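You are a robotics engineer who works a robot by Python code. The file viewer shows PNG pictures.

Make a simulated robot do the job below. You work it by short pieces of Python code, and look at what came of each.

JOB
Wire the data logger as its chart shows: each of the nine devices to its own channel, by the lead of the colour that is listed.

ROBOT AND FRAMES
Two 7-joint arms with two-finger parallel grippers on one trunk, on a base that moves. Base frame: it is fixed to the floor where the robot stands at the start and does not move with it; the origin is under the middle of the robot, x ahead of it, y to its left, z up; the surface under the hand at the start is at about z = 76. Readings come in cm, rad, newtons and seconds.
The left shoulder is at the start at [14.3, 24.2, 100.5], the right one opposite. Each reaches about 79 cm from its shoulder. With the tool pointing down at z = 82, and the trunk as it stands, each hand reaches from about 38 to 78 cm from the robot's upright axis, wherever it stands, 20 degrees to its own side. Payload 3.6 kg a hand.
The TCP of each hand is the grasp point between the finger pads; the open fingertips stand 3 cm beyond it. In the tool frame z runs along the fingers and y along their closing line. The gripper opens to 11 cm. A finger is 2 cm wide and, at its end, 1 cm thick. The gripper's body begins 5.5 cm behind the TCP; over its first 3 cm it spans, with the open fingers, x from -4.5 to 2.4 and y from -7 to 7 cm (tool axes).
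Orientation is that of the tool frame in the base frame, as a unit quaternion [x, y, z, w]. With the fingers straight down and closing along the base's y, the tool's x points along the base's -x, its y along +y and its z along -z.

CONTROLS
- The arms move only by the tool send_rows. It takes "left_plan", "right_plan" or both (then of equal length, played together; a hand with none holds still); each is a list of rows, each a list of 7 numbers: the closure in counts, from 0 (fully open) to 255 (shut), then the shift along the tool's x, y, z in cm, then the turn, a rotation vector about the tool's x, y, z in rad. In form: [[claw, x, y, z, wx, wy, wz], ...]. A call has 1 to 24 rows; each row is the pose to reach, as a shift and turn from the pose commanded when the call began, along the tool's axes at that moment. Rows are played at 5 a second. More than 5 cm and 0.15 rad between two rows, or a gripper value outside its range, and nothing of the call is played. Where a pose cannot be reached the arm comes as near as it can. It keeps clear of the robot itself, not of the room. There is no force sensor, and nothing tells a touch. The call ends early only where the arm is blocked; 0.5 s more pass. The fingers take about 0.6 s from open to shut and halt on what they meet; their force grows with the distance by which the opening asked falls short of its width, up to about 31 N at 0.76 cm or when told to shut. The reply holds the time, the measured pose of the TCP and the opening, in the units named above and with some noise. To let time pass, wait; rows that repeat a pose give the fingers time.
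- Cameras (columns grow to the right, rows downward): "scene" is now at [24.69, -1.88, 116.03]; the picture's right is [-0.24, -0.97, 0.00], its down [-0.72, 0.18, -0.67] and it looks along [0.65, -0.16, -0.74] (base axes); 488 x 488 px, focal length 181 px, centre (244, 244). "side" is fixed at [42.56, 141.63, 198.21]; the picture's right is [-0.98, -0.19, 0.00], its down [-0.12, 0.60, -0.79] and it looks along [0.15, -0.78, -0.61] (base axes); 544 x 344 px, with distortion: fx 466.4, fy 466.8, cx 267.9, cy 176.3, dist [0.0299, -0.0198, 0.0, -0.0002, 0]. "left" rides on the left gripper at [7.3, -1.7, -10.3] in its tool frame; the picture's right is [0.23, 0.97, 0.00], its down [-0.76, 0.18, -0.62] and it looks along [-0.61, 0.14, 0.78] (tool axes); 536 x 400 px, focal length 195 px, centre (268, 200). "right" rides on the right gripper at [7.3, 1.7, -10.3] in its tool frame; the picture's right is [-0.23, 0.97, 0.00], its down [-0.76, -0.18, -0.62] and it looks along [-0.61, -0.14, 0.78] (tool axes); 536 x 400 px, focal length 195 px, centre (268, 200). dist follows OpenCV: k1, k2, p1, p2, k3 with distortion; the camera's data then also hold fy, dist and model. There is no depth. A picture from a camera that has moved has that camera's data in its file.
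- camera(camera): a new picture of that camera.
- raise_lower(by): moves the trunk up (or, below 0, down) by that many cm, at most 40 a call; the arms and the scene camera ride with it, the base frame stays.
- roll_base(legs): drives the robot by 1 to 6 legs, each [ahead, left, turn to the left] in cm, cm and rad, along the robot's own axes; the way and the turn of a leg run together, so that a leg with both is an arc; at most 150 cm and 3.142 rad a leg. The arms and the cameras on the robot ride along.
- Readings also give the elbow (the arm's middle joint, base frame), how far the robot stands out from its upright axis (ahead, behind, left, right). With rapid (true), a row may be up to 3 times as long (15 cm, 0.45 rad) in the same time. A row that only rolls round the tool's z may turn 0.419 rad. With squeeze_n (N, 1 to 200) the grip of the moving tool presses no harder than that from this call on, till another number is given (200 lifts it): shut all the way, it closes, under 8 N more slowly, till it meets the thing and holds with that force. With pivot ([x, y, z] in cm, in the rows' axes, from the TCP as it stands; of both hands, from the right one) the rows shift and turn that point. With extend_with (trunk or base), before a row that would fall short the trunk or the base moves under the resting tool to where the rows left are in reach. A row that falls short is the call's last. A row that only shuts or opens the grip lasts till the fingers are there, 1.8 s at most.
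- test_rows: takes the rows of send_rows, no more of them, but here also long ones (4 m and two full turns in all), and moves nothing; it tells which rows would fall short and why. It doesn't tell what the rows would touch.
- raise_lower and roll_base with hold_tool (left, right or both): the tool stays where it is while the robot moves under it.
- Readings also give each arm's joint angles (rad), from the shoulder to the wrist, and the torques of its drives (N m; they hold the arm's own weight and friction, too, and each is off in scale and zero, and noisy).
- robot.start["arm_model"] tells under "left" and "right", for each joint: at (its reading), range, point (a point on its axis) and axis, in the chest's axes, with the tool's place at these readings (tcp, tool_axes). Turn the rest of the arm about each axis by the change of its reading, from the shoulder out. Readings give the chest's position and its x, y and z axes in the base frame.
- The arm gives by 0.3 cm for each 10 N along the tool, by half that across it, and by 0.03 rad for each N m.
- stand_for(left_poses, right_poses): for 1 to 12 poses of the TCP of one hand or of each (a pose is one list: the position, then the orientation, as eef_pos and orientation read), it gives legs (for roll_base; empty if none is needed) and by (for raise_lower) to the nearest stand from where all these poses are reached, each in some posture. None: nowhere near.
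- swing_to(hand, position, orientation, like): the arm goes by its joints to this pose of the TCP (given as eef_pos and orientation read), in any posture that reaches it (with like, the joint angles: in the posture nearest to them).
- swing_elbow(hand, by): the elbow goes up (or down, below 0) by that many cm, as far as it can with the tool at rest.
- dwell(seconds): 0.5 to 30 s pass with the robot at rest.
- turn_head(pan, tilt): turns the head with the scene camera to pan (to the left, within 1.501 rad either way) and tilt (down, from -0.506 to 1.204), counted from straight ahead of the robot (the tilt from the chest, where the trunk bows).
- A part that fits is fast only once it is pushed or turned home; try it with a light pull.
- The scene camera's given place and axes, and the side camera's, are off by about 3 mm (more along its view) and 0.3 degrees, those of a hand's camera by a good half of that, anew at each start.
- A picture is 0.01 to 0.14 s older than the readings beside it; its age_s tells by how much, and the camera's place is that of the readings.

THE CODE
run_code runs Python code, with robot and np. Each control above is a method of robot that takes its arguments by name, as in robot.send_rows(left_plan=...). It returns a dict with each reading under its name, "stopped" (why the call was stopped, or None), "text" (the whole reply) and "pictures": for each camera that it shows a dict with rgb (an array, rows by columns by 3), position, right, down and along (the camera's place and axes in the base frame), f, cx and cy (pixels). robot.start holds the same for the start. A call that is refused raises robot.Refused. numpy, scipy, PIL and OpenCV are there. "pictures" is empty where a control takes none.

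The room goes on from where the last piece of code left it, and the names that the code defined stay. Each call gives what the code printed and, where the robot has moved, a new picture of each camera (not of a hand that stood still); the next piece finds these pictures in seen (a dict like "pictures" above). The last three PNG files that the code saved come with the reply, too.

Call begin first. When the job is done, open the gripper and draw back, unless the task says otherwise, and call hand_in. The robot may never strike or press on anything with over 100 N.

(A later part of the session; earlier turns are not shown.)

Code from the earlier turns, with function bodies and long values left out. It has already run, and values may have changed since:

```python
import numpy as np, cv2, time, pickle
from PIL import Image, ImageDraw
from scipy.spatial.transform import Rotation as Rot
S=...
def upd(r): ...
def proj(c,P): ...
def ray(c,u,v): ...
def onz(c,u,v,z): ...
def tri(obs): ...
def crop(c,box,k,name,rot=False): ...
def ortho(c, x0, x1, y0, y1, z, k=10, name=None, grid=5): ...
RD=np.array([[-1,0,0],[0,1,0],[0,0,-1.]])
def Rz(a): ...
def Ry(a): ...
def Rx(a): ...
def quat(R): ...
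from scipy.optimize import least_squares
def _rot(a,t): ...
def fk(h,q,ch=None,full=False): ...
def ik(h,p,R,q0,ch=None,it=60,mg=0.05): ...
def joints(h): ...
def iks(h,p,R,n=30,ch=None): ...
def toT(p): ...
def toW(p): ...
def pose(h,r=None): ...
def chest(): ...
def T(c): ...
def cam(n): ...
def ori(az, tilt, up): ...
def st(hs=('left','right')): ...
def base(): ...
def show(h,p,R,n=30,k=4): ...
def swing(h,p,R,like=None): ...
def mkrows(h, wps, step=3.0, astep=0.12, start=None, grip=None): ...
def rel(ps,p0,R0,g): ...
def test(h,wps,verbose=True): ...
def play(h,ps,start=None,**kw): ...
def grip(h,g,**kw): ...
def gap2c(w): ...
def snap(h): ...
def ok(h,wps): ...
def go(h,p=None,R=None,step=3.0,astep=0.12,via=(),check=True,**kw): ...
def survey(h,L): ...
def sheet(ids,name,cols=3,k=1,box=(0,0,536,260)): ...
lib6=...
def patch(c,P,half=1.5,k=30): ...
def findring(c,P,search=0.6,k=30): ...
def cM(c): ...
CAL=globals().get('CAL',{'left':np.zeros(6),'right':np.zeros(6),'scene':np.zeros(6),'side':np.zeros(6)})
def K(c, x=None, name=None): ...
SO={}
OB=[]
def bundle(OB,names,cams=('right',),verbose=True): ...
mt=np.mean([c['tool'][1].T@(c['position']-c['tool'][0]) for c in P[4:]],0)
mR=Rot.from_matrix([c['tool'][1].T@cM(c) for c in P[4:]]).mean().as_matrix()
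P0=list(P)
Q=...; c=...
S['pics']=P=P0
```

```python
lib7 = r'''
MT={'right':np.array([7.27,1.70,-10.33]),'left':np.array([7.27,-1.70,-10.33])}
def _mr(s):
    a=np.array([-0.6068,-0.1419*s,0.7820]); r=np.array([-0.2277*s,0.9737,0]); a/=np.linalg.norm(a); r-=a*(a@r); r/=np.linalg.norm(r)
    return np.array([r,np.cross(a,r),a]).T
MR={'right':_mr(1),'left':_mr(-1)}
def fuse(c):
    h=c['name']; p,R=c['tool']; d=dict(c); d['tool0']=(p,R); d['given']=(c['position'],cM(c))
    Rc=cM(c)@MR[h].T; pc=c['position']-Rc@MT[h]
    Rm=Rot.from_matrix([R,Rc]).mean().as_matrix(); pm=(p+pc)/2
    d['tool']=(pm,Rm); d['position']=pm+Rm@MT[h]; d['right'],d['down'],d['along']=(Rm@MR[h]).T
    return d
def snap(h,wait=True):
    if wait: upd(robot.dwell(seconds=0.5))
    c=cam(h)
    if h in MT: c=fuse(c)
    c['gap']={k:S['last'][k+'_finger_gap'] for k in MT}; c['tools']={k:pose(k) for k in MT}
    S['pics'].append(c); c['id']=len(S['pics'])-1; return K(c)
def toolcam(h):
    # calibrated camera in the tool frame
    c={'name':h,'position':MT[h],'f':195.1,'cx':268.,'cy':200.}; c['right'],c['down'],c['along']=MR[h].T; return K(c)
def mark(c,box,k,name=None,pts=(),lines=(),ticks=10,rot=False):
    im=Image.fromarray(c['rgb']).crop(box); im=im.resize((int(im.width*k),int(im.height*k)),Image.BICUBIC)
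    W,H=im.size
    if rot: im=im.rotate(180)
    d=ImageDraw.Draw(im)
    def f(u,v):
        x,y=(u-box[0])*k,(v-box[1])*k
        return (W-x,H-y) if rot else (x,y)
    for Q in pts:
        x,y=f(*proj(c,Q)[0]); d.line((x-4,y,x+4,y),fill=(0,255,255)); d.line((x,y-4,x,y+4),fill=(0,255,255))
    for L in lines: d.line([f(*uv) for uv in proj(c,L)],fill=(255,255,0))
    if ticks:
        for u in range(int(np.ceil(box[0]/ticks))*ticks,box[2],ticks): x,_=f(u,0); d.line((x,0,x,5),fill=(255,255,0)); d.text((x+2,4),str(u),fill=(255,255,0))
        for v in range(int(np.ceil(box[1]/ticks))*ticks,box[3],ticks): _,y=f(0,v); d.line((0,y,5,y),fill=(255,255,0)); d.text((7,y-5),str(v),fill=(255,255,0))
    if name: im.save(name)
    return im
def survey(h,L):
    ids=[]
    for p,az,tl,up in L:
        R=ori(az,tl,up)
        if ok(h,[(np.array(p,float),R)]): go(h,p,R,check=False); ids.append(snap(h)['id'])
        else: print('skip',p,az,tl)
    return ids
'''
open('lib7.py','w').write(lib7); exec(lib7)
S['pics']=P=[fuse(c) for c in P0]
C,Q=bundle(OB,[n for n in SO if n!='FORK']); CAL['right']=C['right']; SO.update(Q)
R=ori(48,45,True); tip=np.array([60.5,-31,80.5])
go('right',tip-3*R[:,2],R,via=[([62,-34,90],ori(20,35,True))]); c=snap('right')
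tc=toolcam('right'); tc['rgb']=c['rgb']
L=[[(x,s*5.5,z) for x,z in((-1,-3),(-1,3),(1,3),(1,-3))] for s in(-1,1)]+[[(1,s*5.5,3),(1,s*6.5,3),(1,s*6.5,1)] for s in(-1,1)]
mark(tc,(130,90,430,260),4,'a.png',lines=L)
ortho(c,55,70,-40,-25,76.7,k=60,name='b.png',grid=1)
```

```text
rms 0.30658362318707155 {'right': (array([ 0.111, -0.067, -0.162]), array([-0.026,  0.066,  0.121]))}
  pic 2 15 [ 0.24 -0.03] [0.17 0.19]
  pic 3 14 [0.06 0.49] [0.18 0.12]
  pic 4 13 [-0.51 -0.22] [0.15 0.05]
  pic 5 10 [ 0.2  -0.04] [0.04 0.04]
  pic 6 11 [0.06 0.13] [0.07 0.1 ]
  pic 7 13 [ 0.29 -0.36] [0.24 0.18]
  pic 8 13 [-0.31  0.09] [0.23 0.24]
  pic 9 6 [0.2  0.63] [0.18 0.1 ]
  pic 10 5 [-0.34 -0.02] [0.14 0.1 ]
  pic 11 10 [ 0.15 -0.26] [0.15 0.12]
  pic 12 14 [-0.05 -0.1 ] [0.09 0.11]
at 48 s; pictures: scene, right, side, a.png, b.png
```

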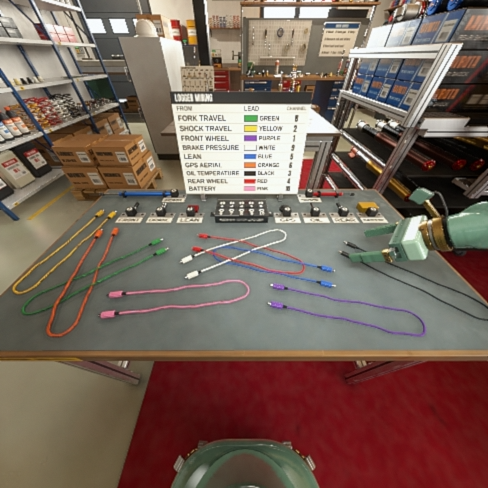

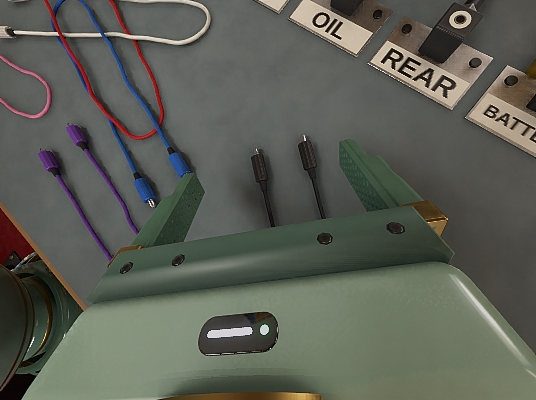

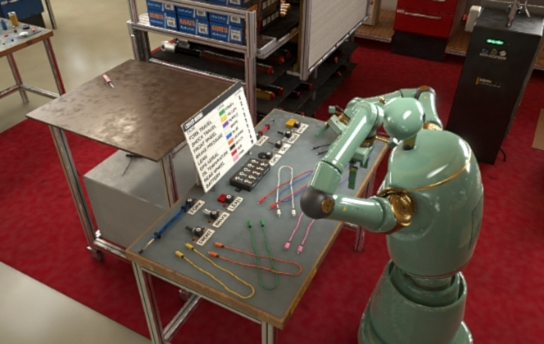

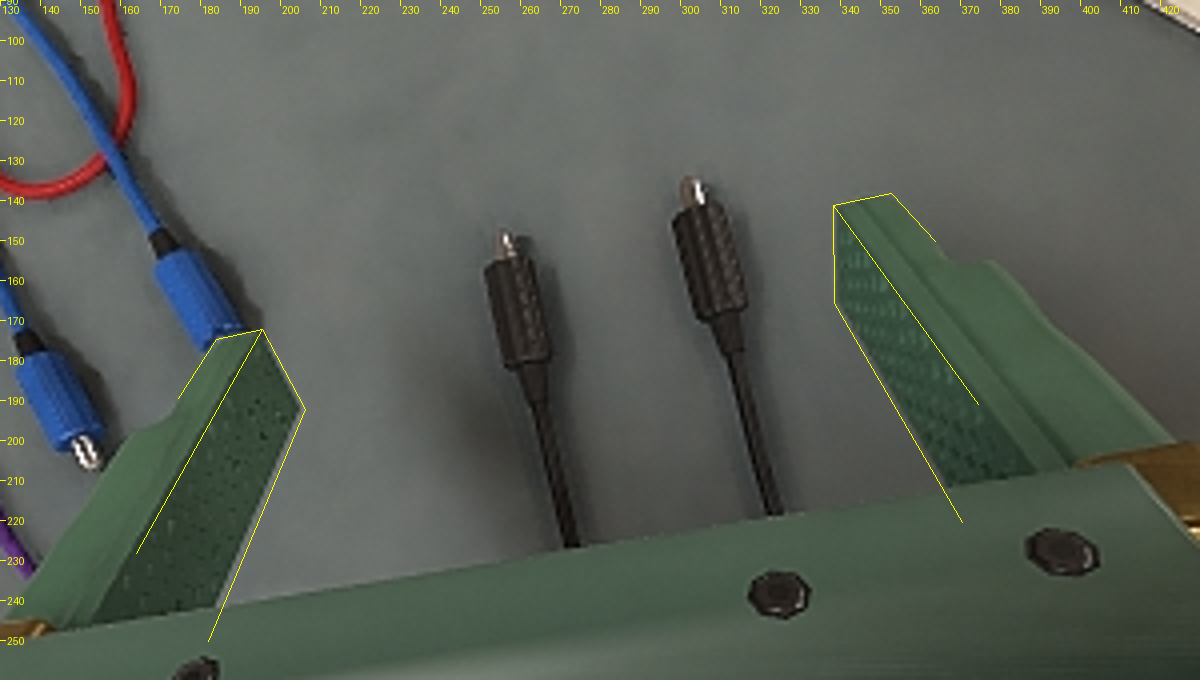

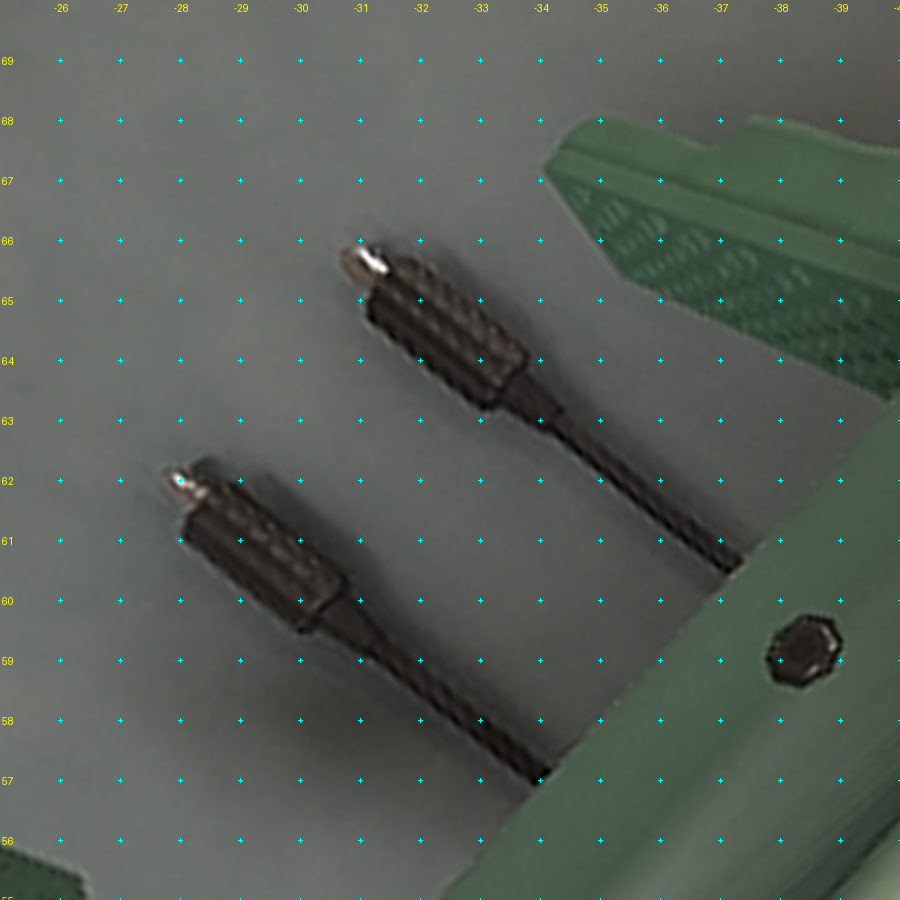

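```python
lib8 = r'''
def O(az,tilt,roll): return Rz(az)@Ry(-tilt)@RD@Rz(roll)
def atr(R):
    z=R[:,2]; az=np.degrees(np.arctan2(z[1],z[0])); tl=np.degrees(np.arccos(-z[2])); M=(Rz(az)@Ry(-tl)@RD).T@R
    return np.array([az,tl,np.degrees(np.arctan2(M[1,0],M[0,0]))%360])
TIP=np.array([0,0,3.])
def ppath(keys,off=TIP,dp=6,da=20):
    # keys: (point, (az,tilt,roll)); point = place of tool point 'off'
    out=[]
    for (p0,a0),(p1,a1) in zip(keys[:-1],keys[1:]):
        p0,p1,a0,a1=[np.array(v,float) for v in(p0,p1,a0,a1)]
        n=max(1,int(np.ceil(max(np.linalg.norm(p1-p0)/dp,np.abs(a1-a0).max()/da))))
        for i in range(1,n+1):
            R=O(*(a0+(a1-a0)*i/n)); out.append((p0+(p1-p0)*i/n-R@off,R))
    return out
def here(h,off=TIP,roll=None):
    p,R=pose(h); a=atr(R)
    if roll is not None: a[2]+=360*np.round((roll-a[2])/360)
    return p+R@off,a
def test(h,wps,verbose=True):
    p0,R0=pose(h); ps=wps if len(wps)>8 else mkrows(h,wps,8,0.35)
    if len(ps)>24: ps=[ps[int(round(i))] for i in np.linspace(0,len(ps)-1,24)]
    r=robot.test_rows(**{h+'_plan':rel(ps,p0,R0,S['grip'][h])})
    if verbose: print(len(ps),r['text'])
    return r
def run(h,wps,step=3.0,astep=0.12,check=True,**kw):
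    if check and not ok(h,wps): raise RuntimeError('not in reach')
    return play(h,mkrows(h,wps,step,astep),**kw)
'''
open('lib8.py','w').write(lib8); exec(lib8)
st(['right']); p0,a0=here('right'); print(p0,a0)
for az in(-20,0,20,40):
  for ro in(0,360):
    w=ppath([(p0,a0),(p0+[0,0,10],a0),([72,-26,90],[az,40,ro]),([79.7,-26,84],[az,40,ro])])
    print(az,ro,end=' '); test('right',w)
```

```text
right p [ 59.17 -32.85  82.63] z [ 0.474  0.527 -0.705] x [0.475 0.521 0.709] gap 11.01 elb [ 24. -54. 102.] q [ 2.3   1.38 -2.13  1.94 -1.4   0.73 -0.7 ]
[ 60.588 -31.271  80.514] [ 47.994  45.137 180.261]
-20 0 14 every row is in reach
-20 360 13 every row is in reach
0 0 14 every row is in reach
0 360 13 every row is in reach
20 0 14 right hand would fall short: row 14 (row 14: joint 7 at its end (1 is at the shoulder); short by 0.3 cm and 0.0 rad; another posture of the arm reaches the last pose; with extend_with the robot looks for a place from which the rows are in reach)
20 360 13 right hand would fall short: row 13 (row 13: joint 7 at its end (1 is at the shoulder); short by 0.5 cm and 0.0 rad; another posture of the arm reaches the last pose; with extend_with the robot looks for a place from which the rows are in reach)
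40 0 14 right hand would fall short: row 11, 12, 13, 14 (row 11: joint 7 at its end (1 is at the shoulder); short by 1.2 cm and 0.262 rad; another posture of the arm reaches the last pose; with extend_with the robot looks for a place from which the rows are in reach)
40 360 13 right hand would fall short: row 11, 12, 13 (row 11: joint 7 at its end (1 is at the shoulder); short by 0.1 cm and 0.611 rad; another posture of the arm reaches the last pose; with extend_with the robot looks for a place from which the rows are in reach)
at 48 s; pictures: scene, side
```

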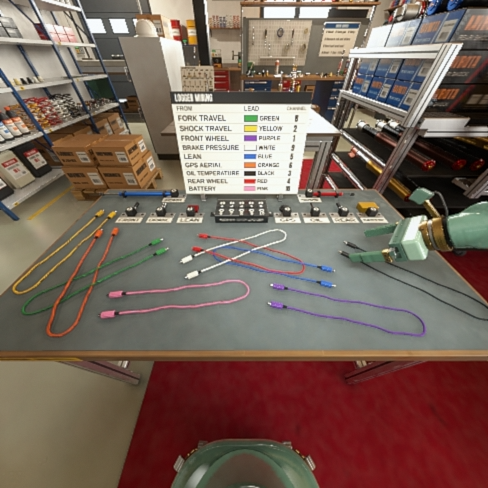

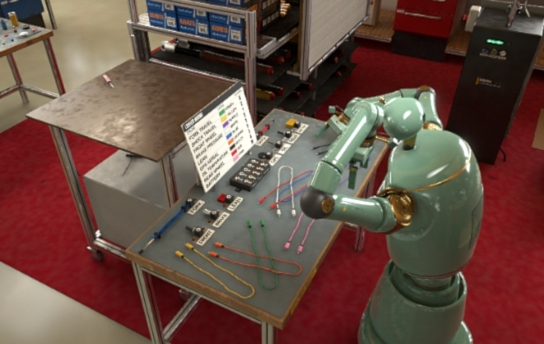

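```python
def survey2(h,L):
    ids=[]
    for p,a in L:
        w=ppath([here(h,roll=a[2]),(p,a)])
        if ok(h,w): run(h,w,check=False); ids.append(snap(h)['id']); print(ids[-1],joints(h).round(2),toT(S['last'][h+'_elbow']).round(0))
        else: print('skip',p,a)
    return ids
w=ppath([(p0,a0),(p0+[0,0,10],a0),([72,-26,92],[0,40,0])]); run('right',w); st(['right'])
ids=survey2('right',[([79,-26,87],[0,35,0]),([79,-40,86],[-10,30,0]),([88,-32,89],[0,35,0]),([80,-14,87],[5,30,0]),([82,0,86],[10,35,0]),([81,-2,86],[-15,25,0]),([78,4,86],[15,40,0])])
sheet(ids,'a.png')
```

```text
right p [ 70.12 -25.85  94.03] z [ 0.641 -0.001 -0.768] x [-0.768 -0.01  -0.641] gap 11.01 elb [ 36. -45. 113.] q [ 2.5   0.77 -2.16  1.76 -2.1   1.1  -2.37]
14 [ 2.29  0.59 -2.1   1.34 -1.9   1.02 -2.6 ] [ 41. -40. 110.]
15 [ 2.25  0.73 -2.12  1.11 -1.77  1.11 -2.89] [ 39. -44. 108.]
right hand would fall short: row 2, 3 (row 2: joint 7 at its end (1 is at the shoulder); short by 3.0 cm and 0.052 rad; another posture of the arm reaches the last pose; with extend_with the robot looks for a place from which the rows are in reach)
skip [88, -32, 89] [0, 35, 0]
16 [ 2.23  0.27 -2.05  1.08 -1.77  1.14 -2.73] [ 46. -30. 110.]
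17 [ 2.12 -0.08 -2.    0.74 -1.78  1.09 -2.72] [ 46. -20. 106.]
right hand would fall short: row 2 (row 2: the arm is stretched; short by 0.4 cm and 0.14 rad; the last pose is in reach with the trunk moved by -5.0 cm; with extend_with the robot looks for a place from which the rows are in reach)
skip [81, -2, 86] [-15, 25, 0]
18 [ 2.18 -0.03 -2.03  1.06 -1.92  0.98 -2.42] [ 46. -21. 109.]
at 66 s; pictures: scene, right, side, a.png
```

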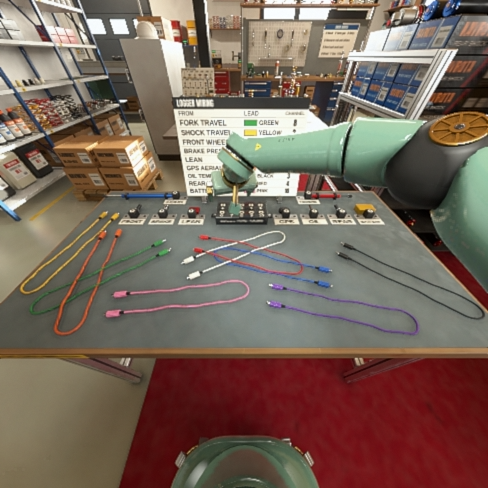

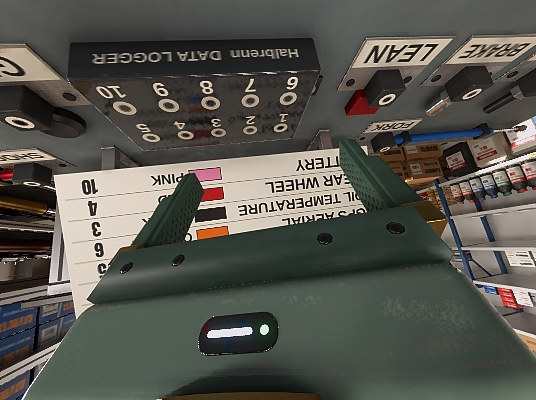

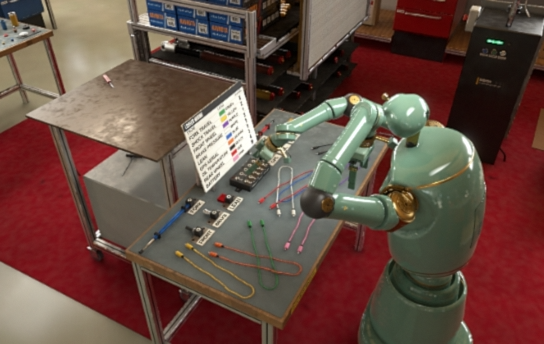

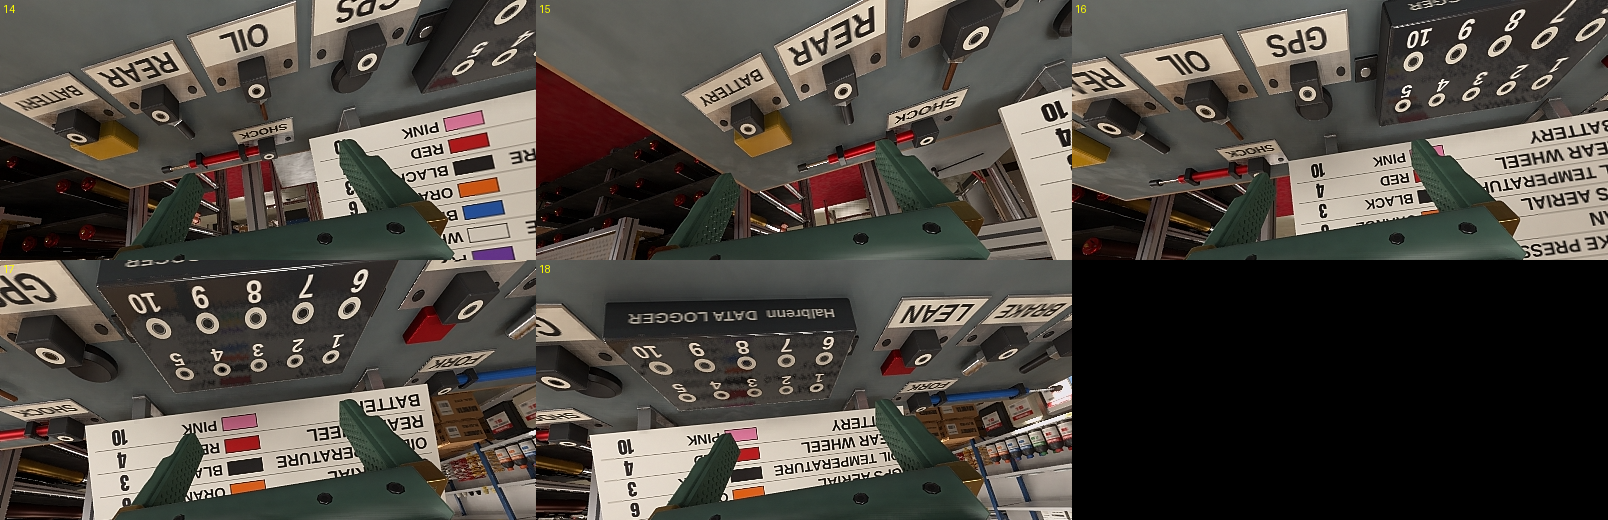

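```python
run('right',ppath([here('right',roll=0),([72,-5,92],[10,40,0]),([66,-22,94],[0,40,0])]))
p=np.array([56,22,98.]);R=ori(-30,35,True)
q,e=ik('left',p,R,[2.1,0.9,-1.7,1.9,-1.8,1.2,0.1]);print(q,e,fk('left',q,full=True)[2][3])
r=swing('left',p,R,q); st()
r=upd(robot.roll_base(legs=[[7,0,0]])); print(base(),r['stands out']); st()
```

```text
[ 2.393  1.135 -1.699  2.181 -1.95   1.405  0.184] 0.002286977943046702 [ 30.445  50.981 108.612]
left p [56.02 21.84 98.06] z [ 0.493 -0.29  -0.82 ] x [ 0.711 -0.408  0.572] gap 11.01 elb [ 31.  51. 107.] q [ 2.31  1.14 -1.62  2.18 -1.98  1.43  0.17]
right p [ 64.01 -22.08  96.33] z [ 0.648  0.004 -0.762] x [-0.762 -0.001 -0.648] gap 11.01 elb [ 35. -45. 115.] q [ 2.58  0.8  -2.12  2.01 -2.2   1.25 -2.2 ]
(array([9.342, 0.43 ]), np.float64(-0.4730718383069572)) [65.0, 31.0, 57.8, 52.1]
left p [63.24 21.96 97.94] z [ 0.493 -0.29  -0.82 ] x [ 0.711 -0.408  0.572] gap 11.01 elb [ 38.  51. 108.] q [ 2.31  1.14 -1.62  2.18 -1.98  1.43  0.17]
right p [ 71.14 -22.12  96.16] z [ 0.648  0.004 -0.762] x [-0.762 -0.001 -0.648] gap 11.01 elb [ 42. -45. 115.] q [ 2.58  0.8  -2.12  2.01 -2.2   1.25 -2.2 ]
at 75 s; pictures: scene, right, left, side
```

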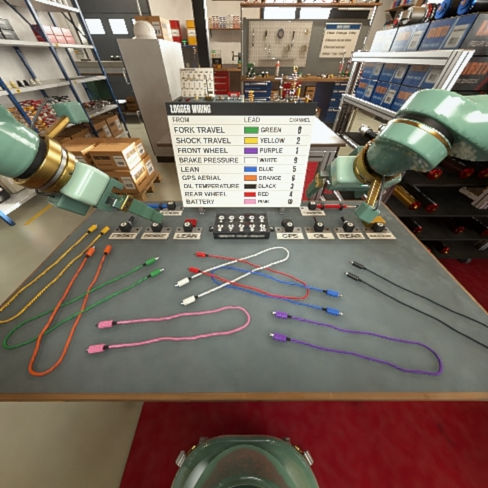

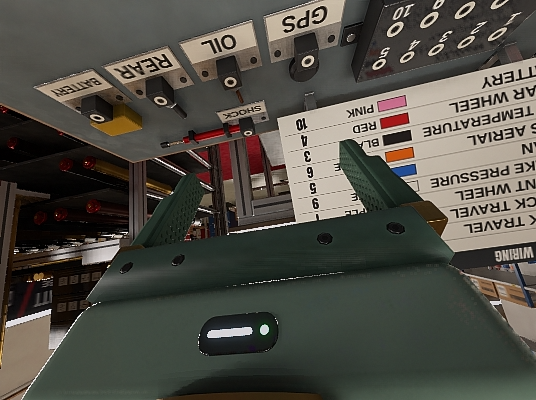

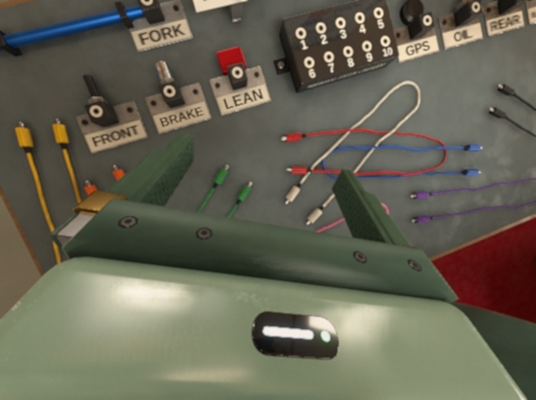

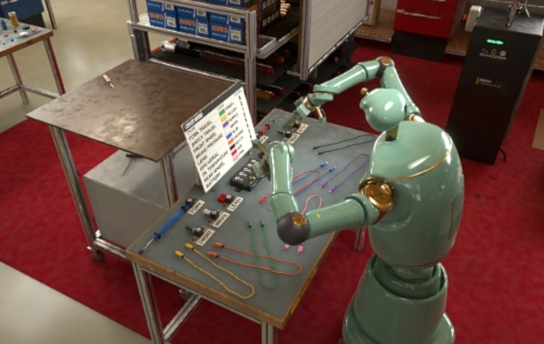

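```python
i0=len(S['pics']); snap('right'); snap('left')
ids=survey2('left',[([77,3,84],[-25,45,180]),([79,5,84],[-55,30,180]),([77,16,84],[-15,25,180]),([78,28,84],[-10,45,180]),([78,38,84],[10,35,180]),([87,33,86],[-5,45,180]),([80,32,85],[-50,35,180]),([74,26,92],[0,40,180]),
 ([74,26,92],[0,40,360]),([80,36,85],[10,35,360]),([87,31,87],[10,35,360]),([81,24,85],[0,35,360]),([81,12,85],[-5,35,360]),([82,1,85],[-10,35,360])])
sheet(ids,'a.png',cols=4,k=0.8); st()
```

```text
21 [ 1.95  0.51 -1.69  1.79 -2.56  1.18  0.77] [ 52.  36. 102.]
22 [ 1.98  0.46 -1.66  1.36 -1.78  1.17 -0.39] [ 52.  35. 104.]
23 [ 2.13  0.65 -1.82  1.65 -2.08  1.32  0.42] [ 50.  40. 107.]
24 [ 2.02  1.06 -1.79  1.89 -2.43  1.01  0.64] [ 41.  50. 103.]
25 [ 2.1   1.09 -1.82  1.7  -2.33  1.26  0.59] [ 40.  50. 104.]
26 [ 2.02  0.89 -1.75  1.43 -2.17  0.93  0.39] [ 45.  46. 103.]
27 [ 2.    0.97 -1.68  1.28 -1.49  1.22 -1.  ] [ 43.  48. 103.]
28 [ 2.27  1.   -1.79  2.01 -2.38  1.44  0.7 ] [ 42.  49. 108.]
29 [ 2.55  0.93 -2.14  2.   -2.22  1.22 -2.3 ] [ 41.  47. 113.]
30 [ 2.36  0.94 -2.18  1.64 -2.14  1.09 -2.42] [ 42.  47. 109.]
31 [ 2.25  0.65 -2.09  1.27 -1.99  1.1  -2.54] [ 49.  40. 109.]
32 [ 2.29  0.72 -2.12  1.64 -2.13  1.06 -2.35] [ 47.  42. 110.]
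33 [ 2.24  0.44 -2.05  1.56 -2.14  1.11 -2.25] [ 51.  35. 111.]
34 [ 2.18  0.17 -1.99  1.33 -2.08  1.12 -2.31] [ 53.  26. 110.]
left p [80.3   1.34 87.44] z [ 0.567 -0.104 -0.817] x [-0.804  0.145 -0.576] gap 11.01 elb [ 53.  26. 110.] q [ 2.18  0.17 -1.99  1.33 -2.08  1.12 -2.31]
right p [ 71.12 -22.14  96.55] z [ 0.648  0.004 -0.762] x [-0.762 -0.001 -0.648] gap 11.01 elb [ 42. -45. 116.] q [ 2.57  0.79 -2.12  2.   -2.2   1.24 -2.2 ]
at 111 s; pictures: scene, left, side, a.png
```

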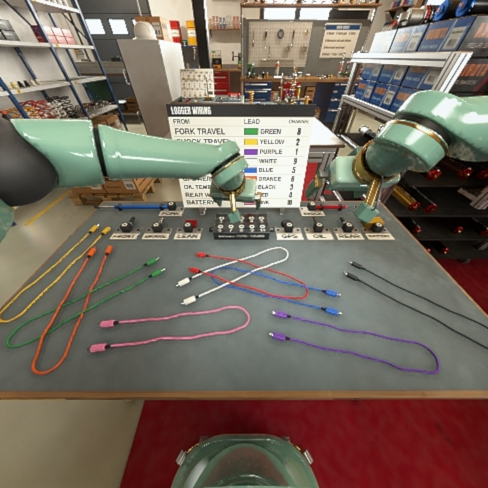

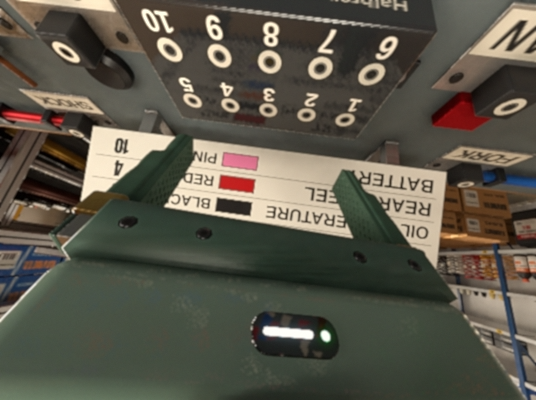

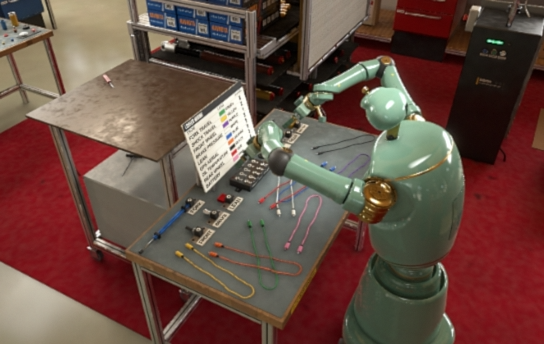

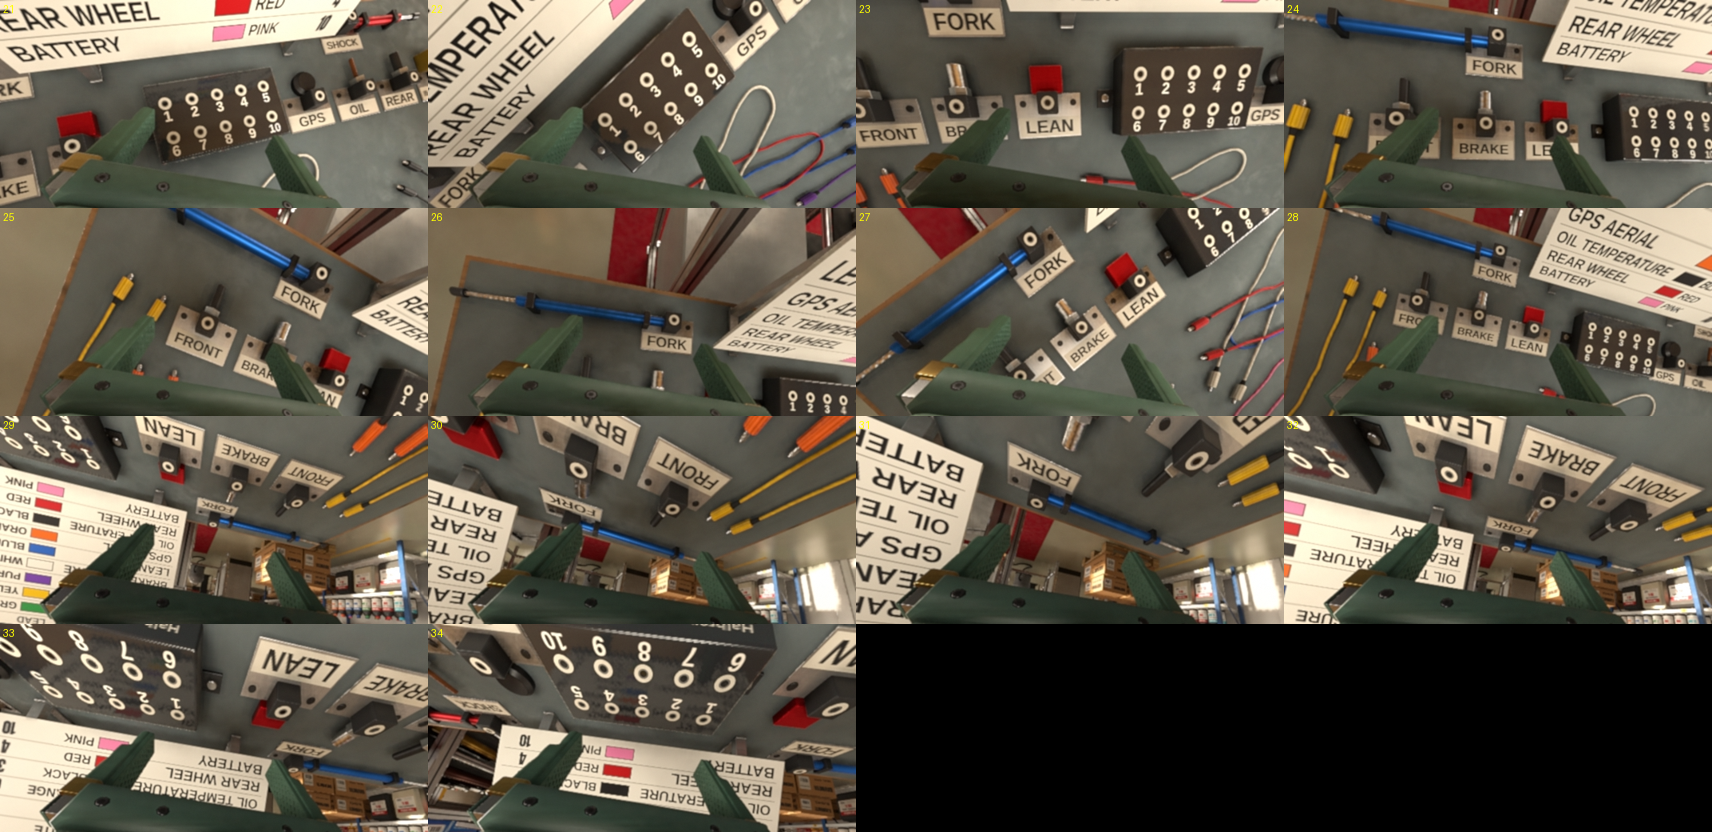

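```python
P=S['pics']
SO['FORK']=onz(K(P[26]),(674-428)/0.8,(320-208)/0.8,78.6); print(SO['FORK'])
def collect(ids,search=0.6,thr=0.72,maxd=32):
    OB=[]
    for i in ids:
        c=K(P[i])
        for n,Q in SO.items():
            if np.linalg.norm(Q-c['position'])>maxd: continue
            f=findring(c,Q,search)
            if f and f[2]>thr: OB.append((i,n,f[1],f[2]))
    return OB
for it in range(2):
    OB=collect(range(2,len(P)),0.8 if it==0 else 0.4)
    C,Q=bundle(OB,list(SO),('left','right'),verbose=it==1); CAL.update(C); SO.update(Q)
for n in SO: print(n,SO[n],sum(o[1]==n for o in OB))
```

```text
[93.205 27.034 78.6  ]
rms 0.4936029580333621 {'left': (array([-0.03 ,  0.096,  0.215]), array([-0.285, -0.136,  0.041])), 'right': (array([ 0.135, -0.017, -0.119]), array([0.188, 0.045, 0.025]))}
  pic 3 11 [0.08 0.53] [0.04 0.1 ]
  pic 4 11 [-0.53 -0.3 ] [0.09 0.11]
  pic 5 11 [0.45 0.03] [0.18 0.14]
  pic 6 12 [ 0.12 -0.18] [0.17 0.24]
  pic 7 10 [ 0.24 -0.54] [0.15 0.25]
  pic 8 5 [-0.1  -0.42] [0.15 0.31]
  pic 9 3 [-0.06  0.36] [0.04 0.08]
  pic 10 3 [ 0.07 -0.22] [0.07 0.2 ]
  pic 11 1 [ 0.06 -0.56] [0. 0.]
  pic 12 4 [-0.18 -0.37] [0.18 0.18]
  pic 13 1 [-1.31  0.06] [0. 0.]
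  pic 14 8 [ 0.01 -0.2 ] [0.49 0.26]
  pic 15 4 [-0.02 -0.67] [0.13 0.17]
  pic 16 13 [-0.08 -0.  ] [0.13 0.17]
  pic 17 12 [-0.23  0.34] [0.26 0.12]
  pic 18 12 [0.09 0.54] [0.32 0.22]
  pic 19 3 [-0.06  0.77] [0.27 0.23]
  pic 21 12 [-0.36  0.06] [0.15 0.26]
  pic 22 11 [0.2  0.37] [0.14 0.3 ]
  pic 23 12 [0.03 0.69] [0.38 0.13]
  pic 24 6 [-0.1  -0.96] [0.14 0.18]
  pic 25 3 [ 0.3  -0.48] [0.29 0.16]
  pic 26 1 [ 0.1  -0.08] [0. 0.]
  pic 27 4 [0.19 0.23] [0.06 0.27]
  pic 28 3 [ 0.03 -0.19] [0.15 0.1 ]
  pic 29 4 [0.17 0.21] [0.12 0.24]
  pic 30 2 [-0.32  0.1 ] [0.13 0.19]
  pic 31 2 [-0.09 -0.45] [0.02 0.42]
  pic 32 5 [ 0.27 -2.4 ] [0.74 0.49]
  pic 33 11 [0.44 0.24] [0.33 0.25]
  pic 34 12 [-0.33 -0.38] [0.36 0.11]
1 [82.885  6.988 79.37 ] 14
2 [82.857  3.593 79.365] 13
3 [82.784  0.186 79.393] 13
4 [82.752 -3.212 79.383] 14
5 [82.721 -6.603 79.379] 13
6 [78.467  7.026 79.375] 14
7 [78.428  3.628 79.385] 13
8 [78.386  0.232 79.39 ] 13
9 [78.344 -3.162 79.392] 13
10 [78.333 -6.555 79.363] 14
LEAN [80.308 18.21  78.732] 14
GPS [ 79.928 -15.766  78.715] 13
REAR [ 79.699 -35.763  78.793] 9
SHOCK [ 92.264 -26.898  78.75 ] 8
OIL [ 79.812 -25.764  78.751] 8
BATTERY [ 79.621 -45.744  78.778] 5
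FRONT [80.547 39.192 78.827] 8
BRAKE [80.435 28.722 78.817] 8
FORK [92.862 27.079 78.726] 5
at 111 s; pictures: none, as the robot has not moved
```

```python
OB=[o for o in OB if o[0]!=32]
C,Q=bundle(OB,list(SO),('left','right'),verbose=False); CAL.update(C); SO.update(Q); print(CAL)
for n in SO: SO[n][2]=79.39 if n.isdigit() else 78.77
pickle.dump((CAL,SO),open('cal.pkl','wb'))
h='left'
run(h,ppath([here(h,roll=360),([74,12,92],[-10,40,360]),([68,12,94],[-10,40,180])]))
w=ppath([here(h,roll=180),([68,4,94],[-85,80,180]),([66,-6,94],[-88,88,180])])
run(h,w); c=snap(h); st()
p,R=pose('right')
def box(p,R,x0,x1,z0,z1,y): return [p+R@np.array([x,y,z]) for x,z in((x0,z0),(x1,z0),(x1,z1),(x0,z1),(x0,z0))]
mark(c,(120,0,420,230),4,'a.png',pts=[p+R@MT['right']],lines=[box(p,R,-1,1,-3,3,6.5),box(p,R,5.3,9.3,-12.3,-8.3,1.7)],ticks=20)
```

```text
{'left': array([-0.052,  0.099,  0.232, -0.005, -0.001,  0.001]), 'right': array([ 0.133, -0.021, -0.115,  0.003,  0.001,  0.   ]), 'scene': array([0., 0., 0., 0., 0., 0.]), 'side': array([0., 0., 0., 0., 0., 0.])}
left hand would fall short: row 12 (row 12: joint 1, 7 at its end (1 is at the shoulder); short by 0.3 cm and 1.99 rad; another posture of the arm reaches the last pose; with extend_with the robot looks for a place from which the rows are in reach)
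Traceback (most recent call last):
  File "code22", line 7, in <module>
    run(h,ppath([here(h,roll=360),([74,12,92],[-10,40,360]),([68,12,94],[-10,40,180])]))
    ~~~^^^^^^^^^^^^^^^^^^^^^^^^^^^^^^^^^^^^^^^^^^^^^^^^^^^^^^^^^^^^^^^^^^^^^^^^^^^^^^^^^
RuntimeError: not in reach
at 111 s; pictures: scene, side
```

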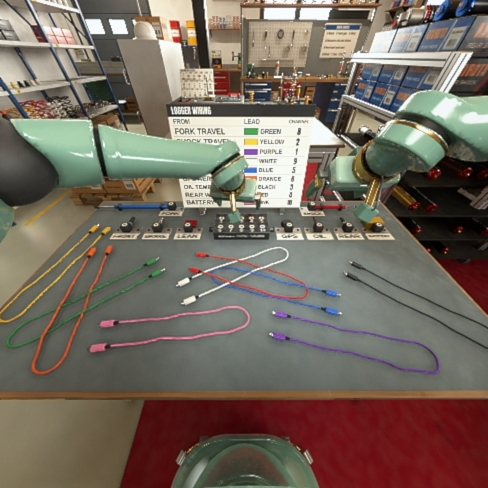

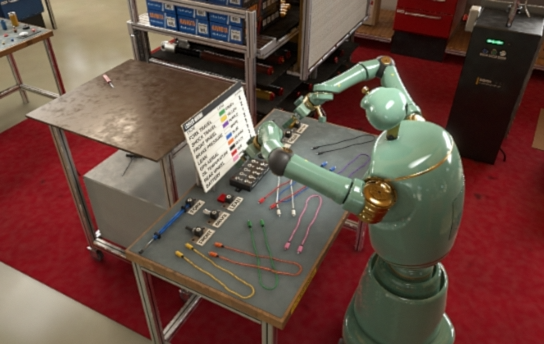

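```python
lib9 = r'''
def rel(ps,p0,R0,g):
    out=[];prev=np.zeros(3)
    for p,R in ps:
        rv=Rot.from_matrix(R0.T@R).as_rotvec(); n=np.linalg.norm(rv)
        if n>1e-6:
            alt=rv-2*np.pi*rv/n
            if np.linalg.norm(alt-prev)<np.linalg.norm(rv-prev): rv=alt
        prev=rv; out.append([int(g)]+(R0.T@(p-p0)).tolist()+rv.tolist())
    return out
def boxl(p,R,x0,x1,z0,z1,y): return [p+R@np.array([x,y,z]) for x,z in((x0,z0),(x1,z0),(x1,z1),(x0,z1),(x0,z0))]
'''
open('lib9.py','w').write(lib9); exec(lib9)
run(h,ppath([here(h,roll=360),([74,12,92],[-10,40,360]),([68,12,94],[-10,40,180])]))
w=ppath([here(h,roll=180),([68,4,94],[-85,80,180]),([66,-6,94],[-88,88,180])])
run(h,w); c=snap(h); st()
p,R=pose('right')
mark(c,(120,0,420,230),4,'a.png',pts=[p+R@MT['right']],lines=[boxl(p,R,-1,1,-3,3,6.5),boxl(p,R,5.3,9.3,-12.3,-8.3,1.7)],ticks=20)
```

```text
left p [66.   -2.84 94.33] z [ 0.033 -0.999 -0.038] x [-0.003 -0.038  0.999] gap 11.01 elb [47. 38. 88.] q [ 1.33  0.55 -1.02  1.72 -1.11  0.74 -1.24]
right p [ 71.11 -22.13  96.56] z [ 0.648  0.004 -0.762] x [-0.762 -0.001 -0.648] gap 11.01 elb [ 42. -45. 116.] q [ 2.58  0.79 -2.12  2.   -2.2   1.25 -2.21]
at 123 s; pictures: scene, left, side, a.png
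```

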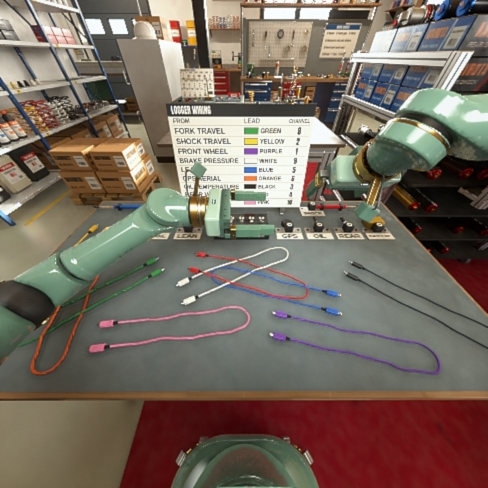

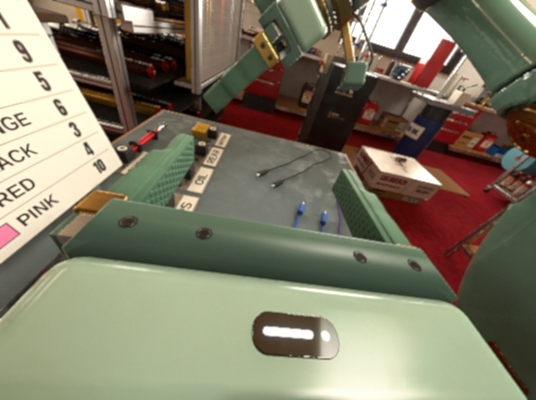

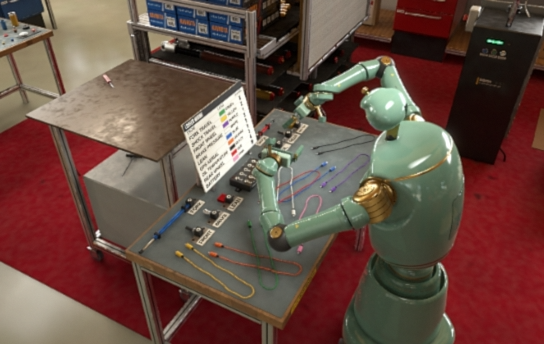

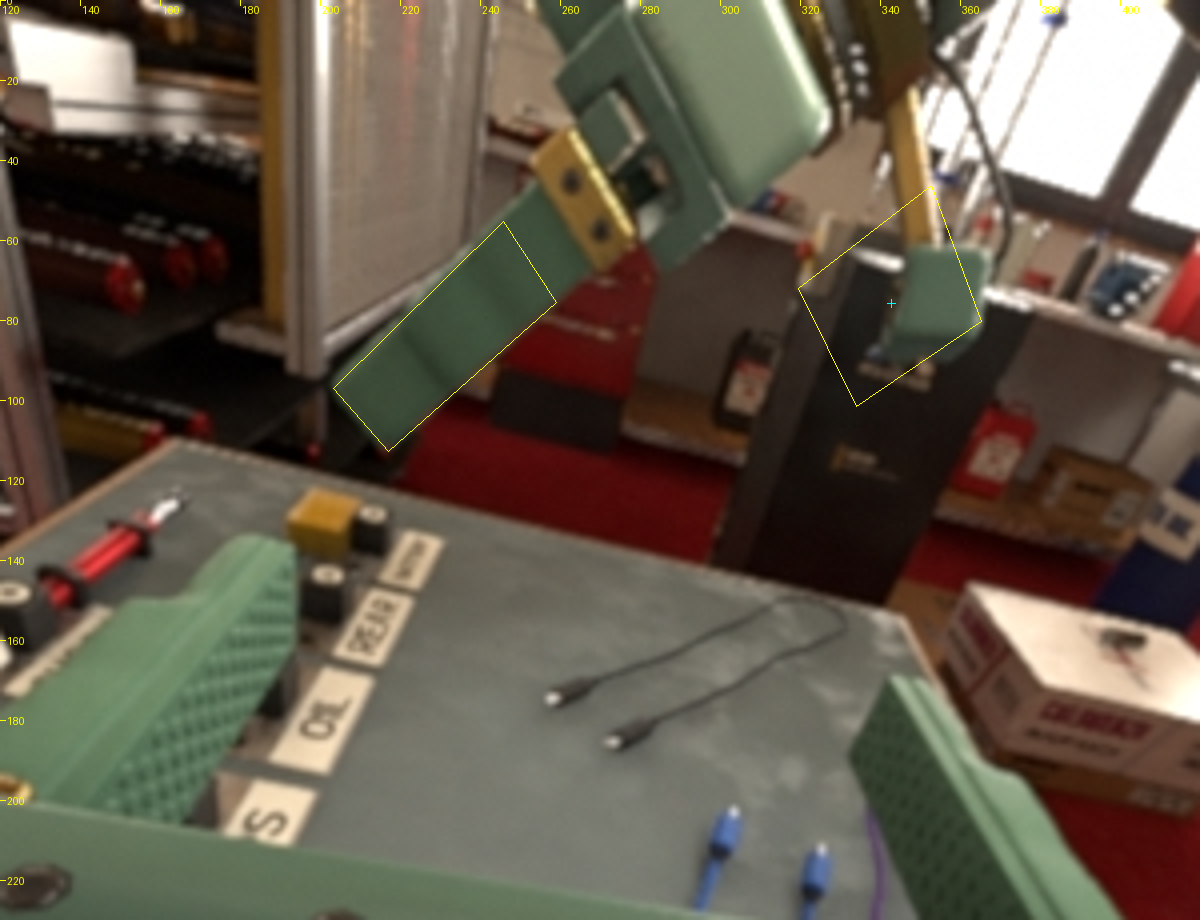

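```python
run('left',ppath([here('left',roll=180),([62,12,96],[-60,50,180]),([60,22,96],[-40,40,180])]))
h='right'
run(h,ppath([here(h,roll=0),([68,-28,92],[10,40,0]),([66,-32,88],[30,45,180])]))
grip(h,gap2c(3.6))
run(h,ppath([here(h,roll=180),([64,-31,82],[10,30,180])])); ca=snap(h)
run(h,ppath([here(h,roll=180),([64.2,-32.7,80],[49,50,180])])); cb=snap(h); st()
def local(c,F,az,half=3.0,k=60,back=1.3):
    # top view with the plug pointing up, centred 'back' behind its front face F
    d=np.array([np.cos(np.radians(az)),np.sin(np.radians(az)),0]); l=np.array([-d[1],d[0],0])
    n=int(2*half*k); o=(np.arange(n)+.5)/k-half
    A,B=np.meshgrid(-o-back,-o,indexing='ij'); Q=F+A[...,None]*d+B[...,None]*l
    uv=proj(c,Q.reshape(-1,3)).reshape(n,n,2).astype(np.float32)-0.5
    return cv2.remap(c['rgb'],uv[...,0],uv[...,1],cv2.INTER_CUBIC)
F=np.array([65.3,-31.5,76.68])
im=Image.fromarray(np.hstack([local(c,F,49,k=80) for c in(K(P[13]),ca,cb)])); d=ImageDraw.Draw(im)
for j in range(3):
    for a in range(-2,3):
        for b in range(-3,4): d.point((480*j+240+80*a,240-104+80*b),fill=(0,255,255)); d.ellipse((480*j+239+80*a,135+80*b,480*j+241+80*a,137+80*b),fill=(0,255,255))
im.save('a.png')
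```

```text
left p [58.36 23.18 97.9 ] z [ 0.492 -0.415 -0.765] x [ 0.586 -0.492  0.644] gap 11.01 elb [ 33.  53. 105.] q [ 2.06  1.35 -1.36  2.34 -1.9   1.36 -0.02]
right p [ 62.79 -34.53  81.76] z [ 0.499  0.578 -0.646] x [0.428 0.484 0.763] gap 3.55 elb [ 27. -55. 102.] q [ 1.93  1.5  -1.89  1.96 -1.26  0.64 -0.93]
at 139 s; pictures: scene, right, left, side, a.png
```

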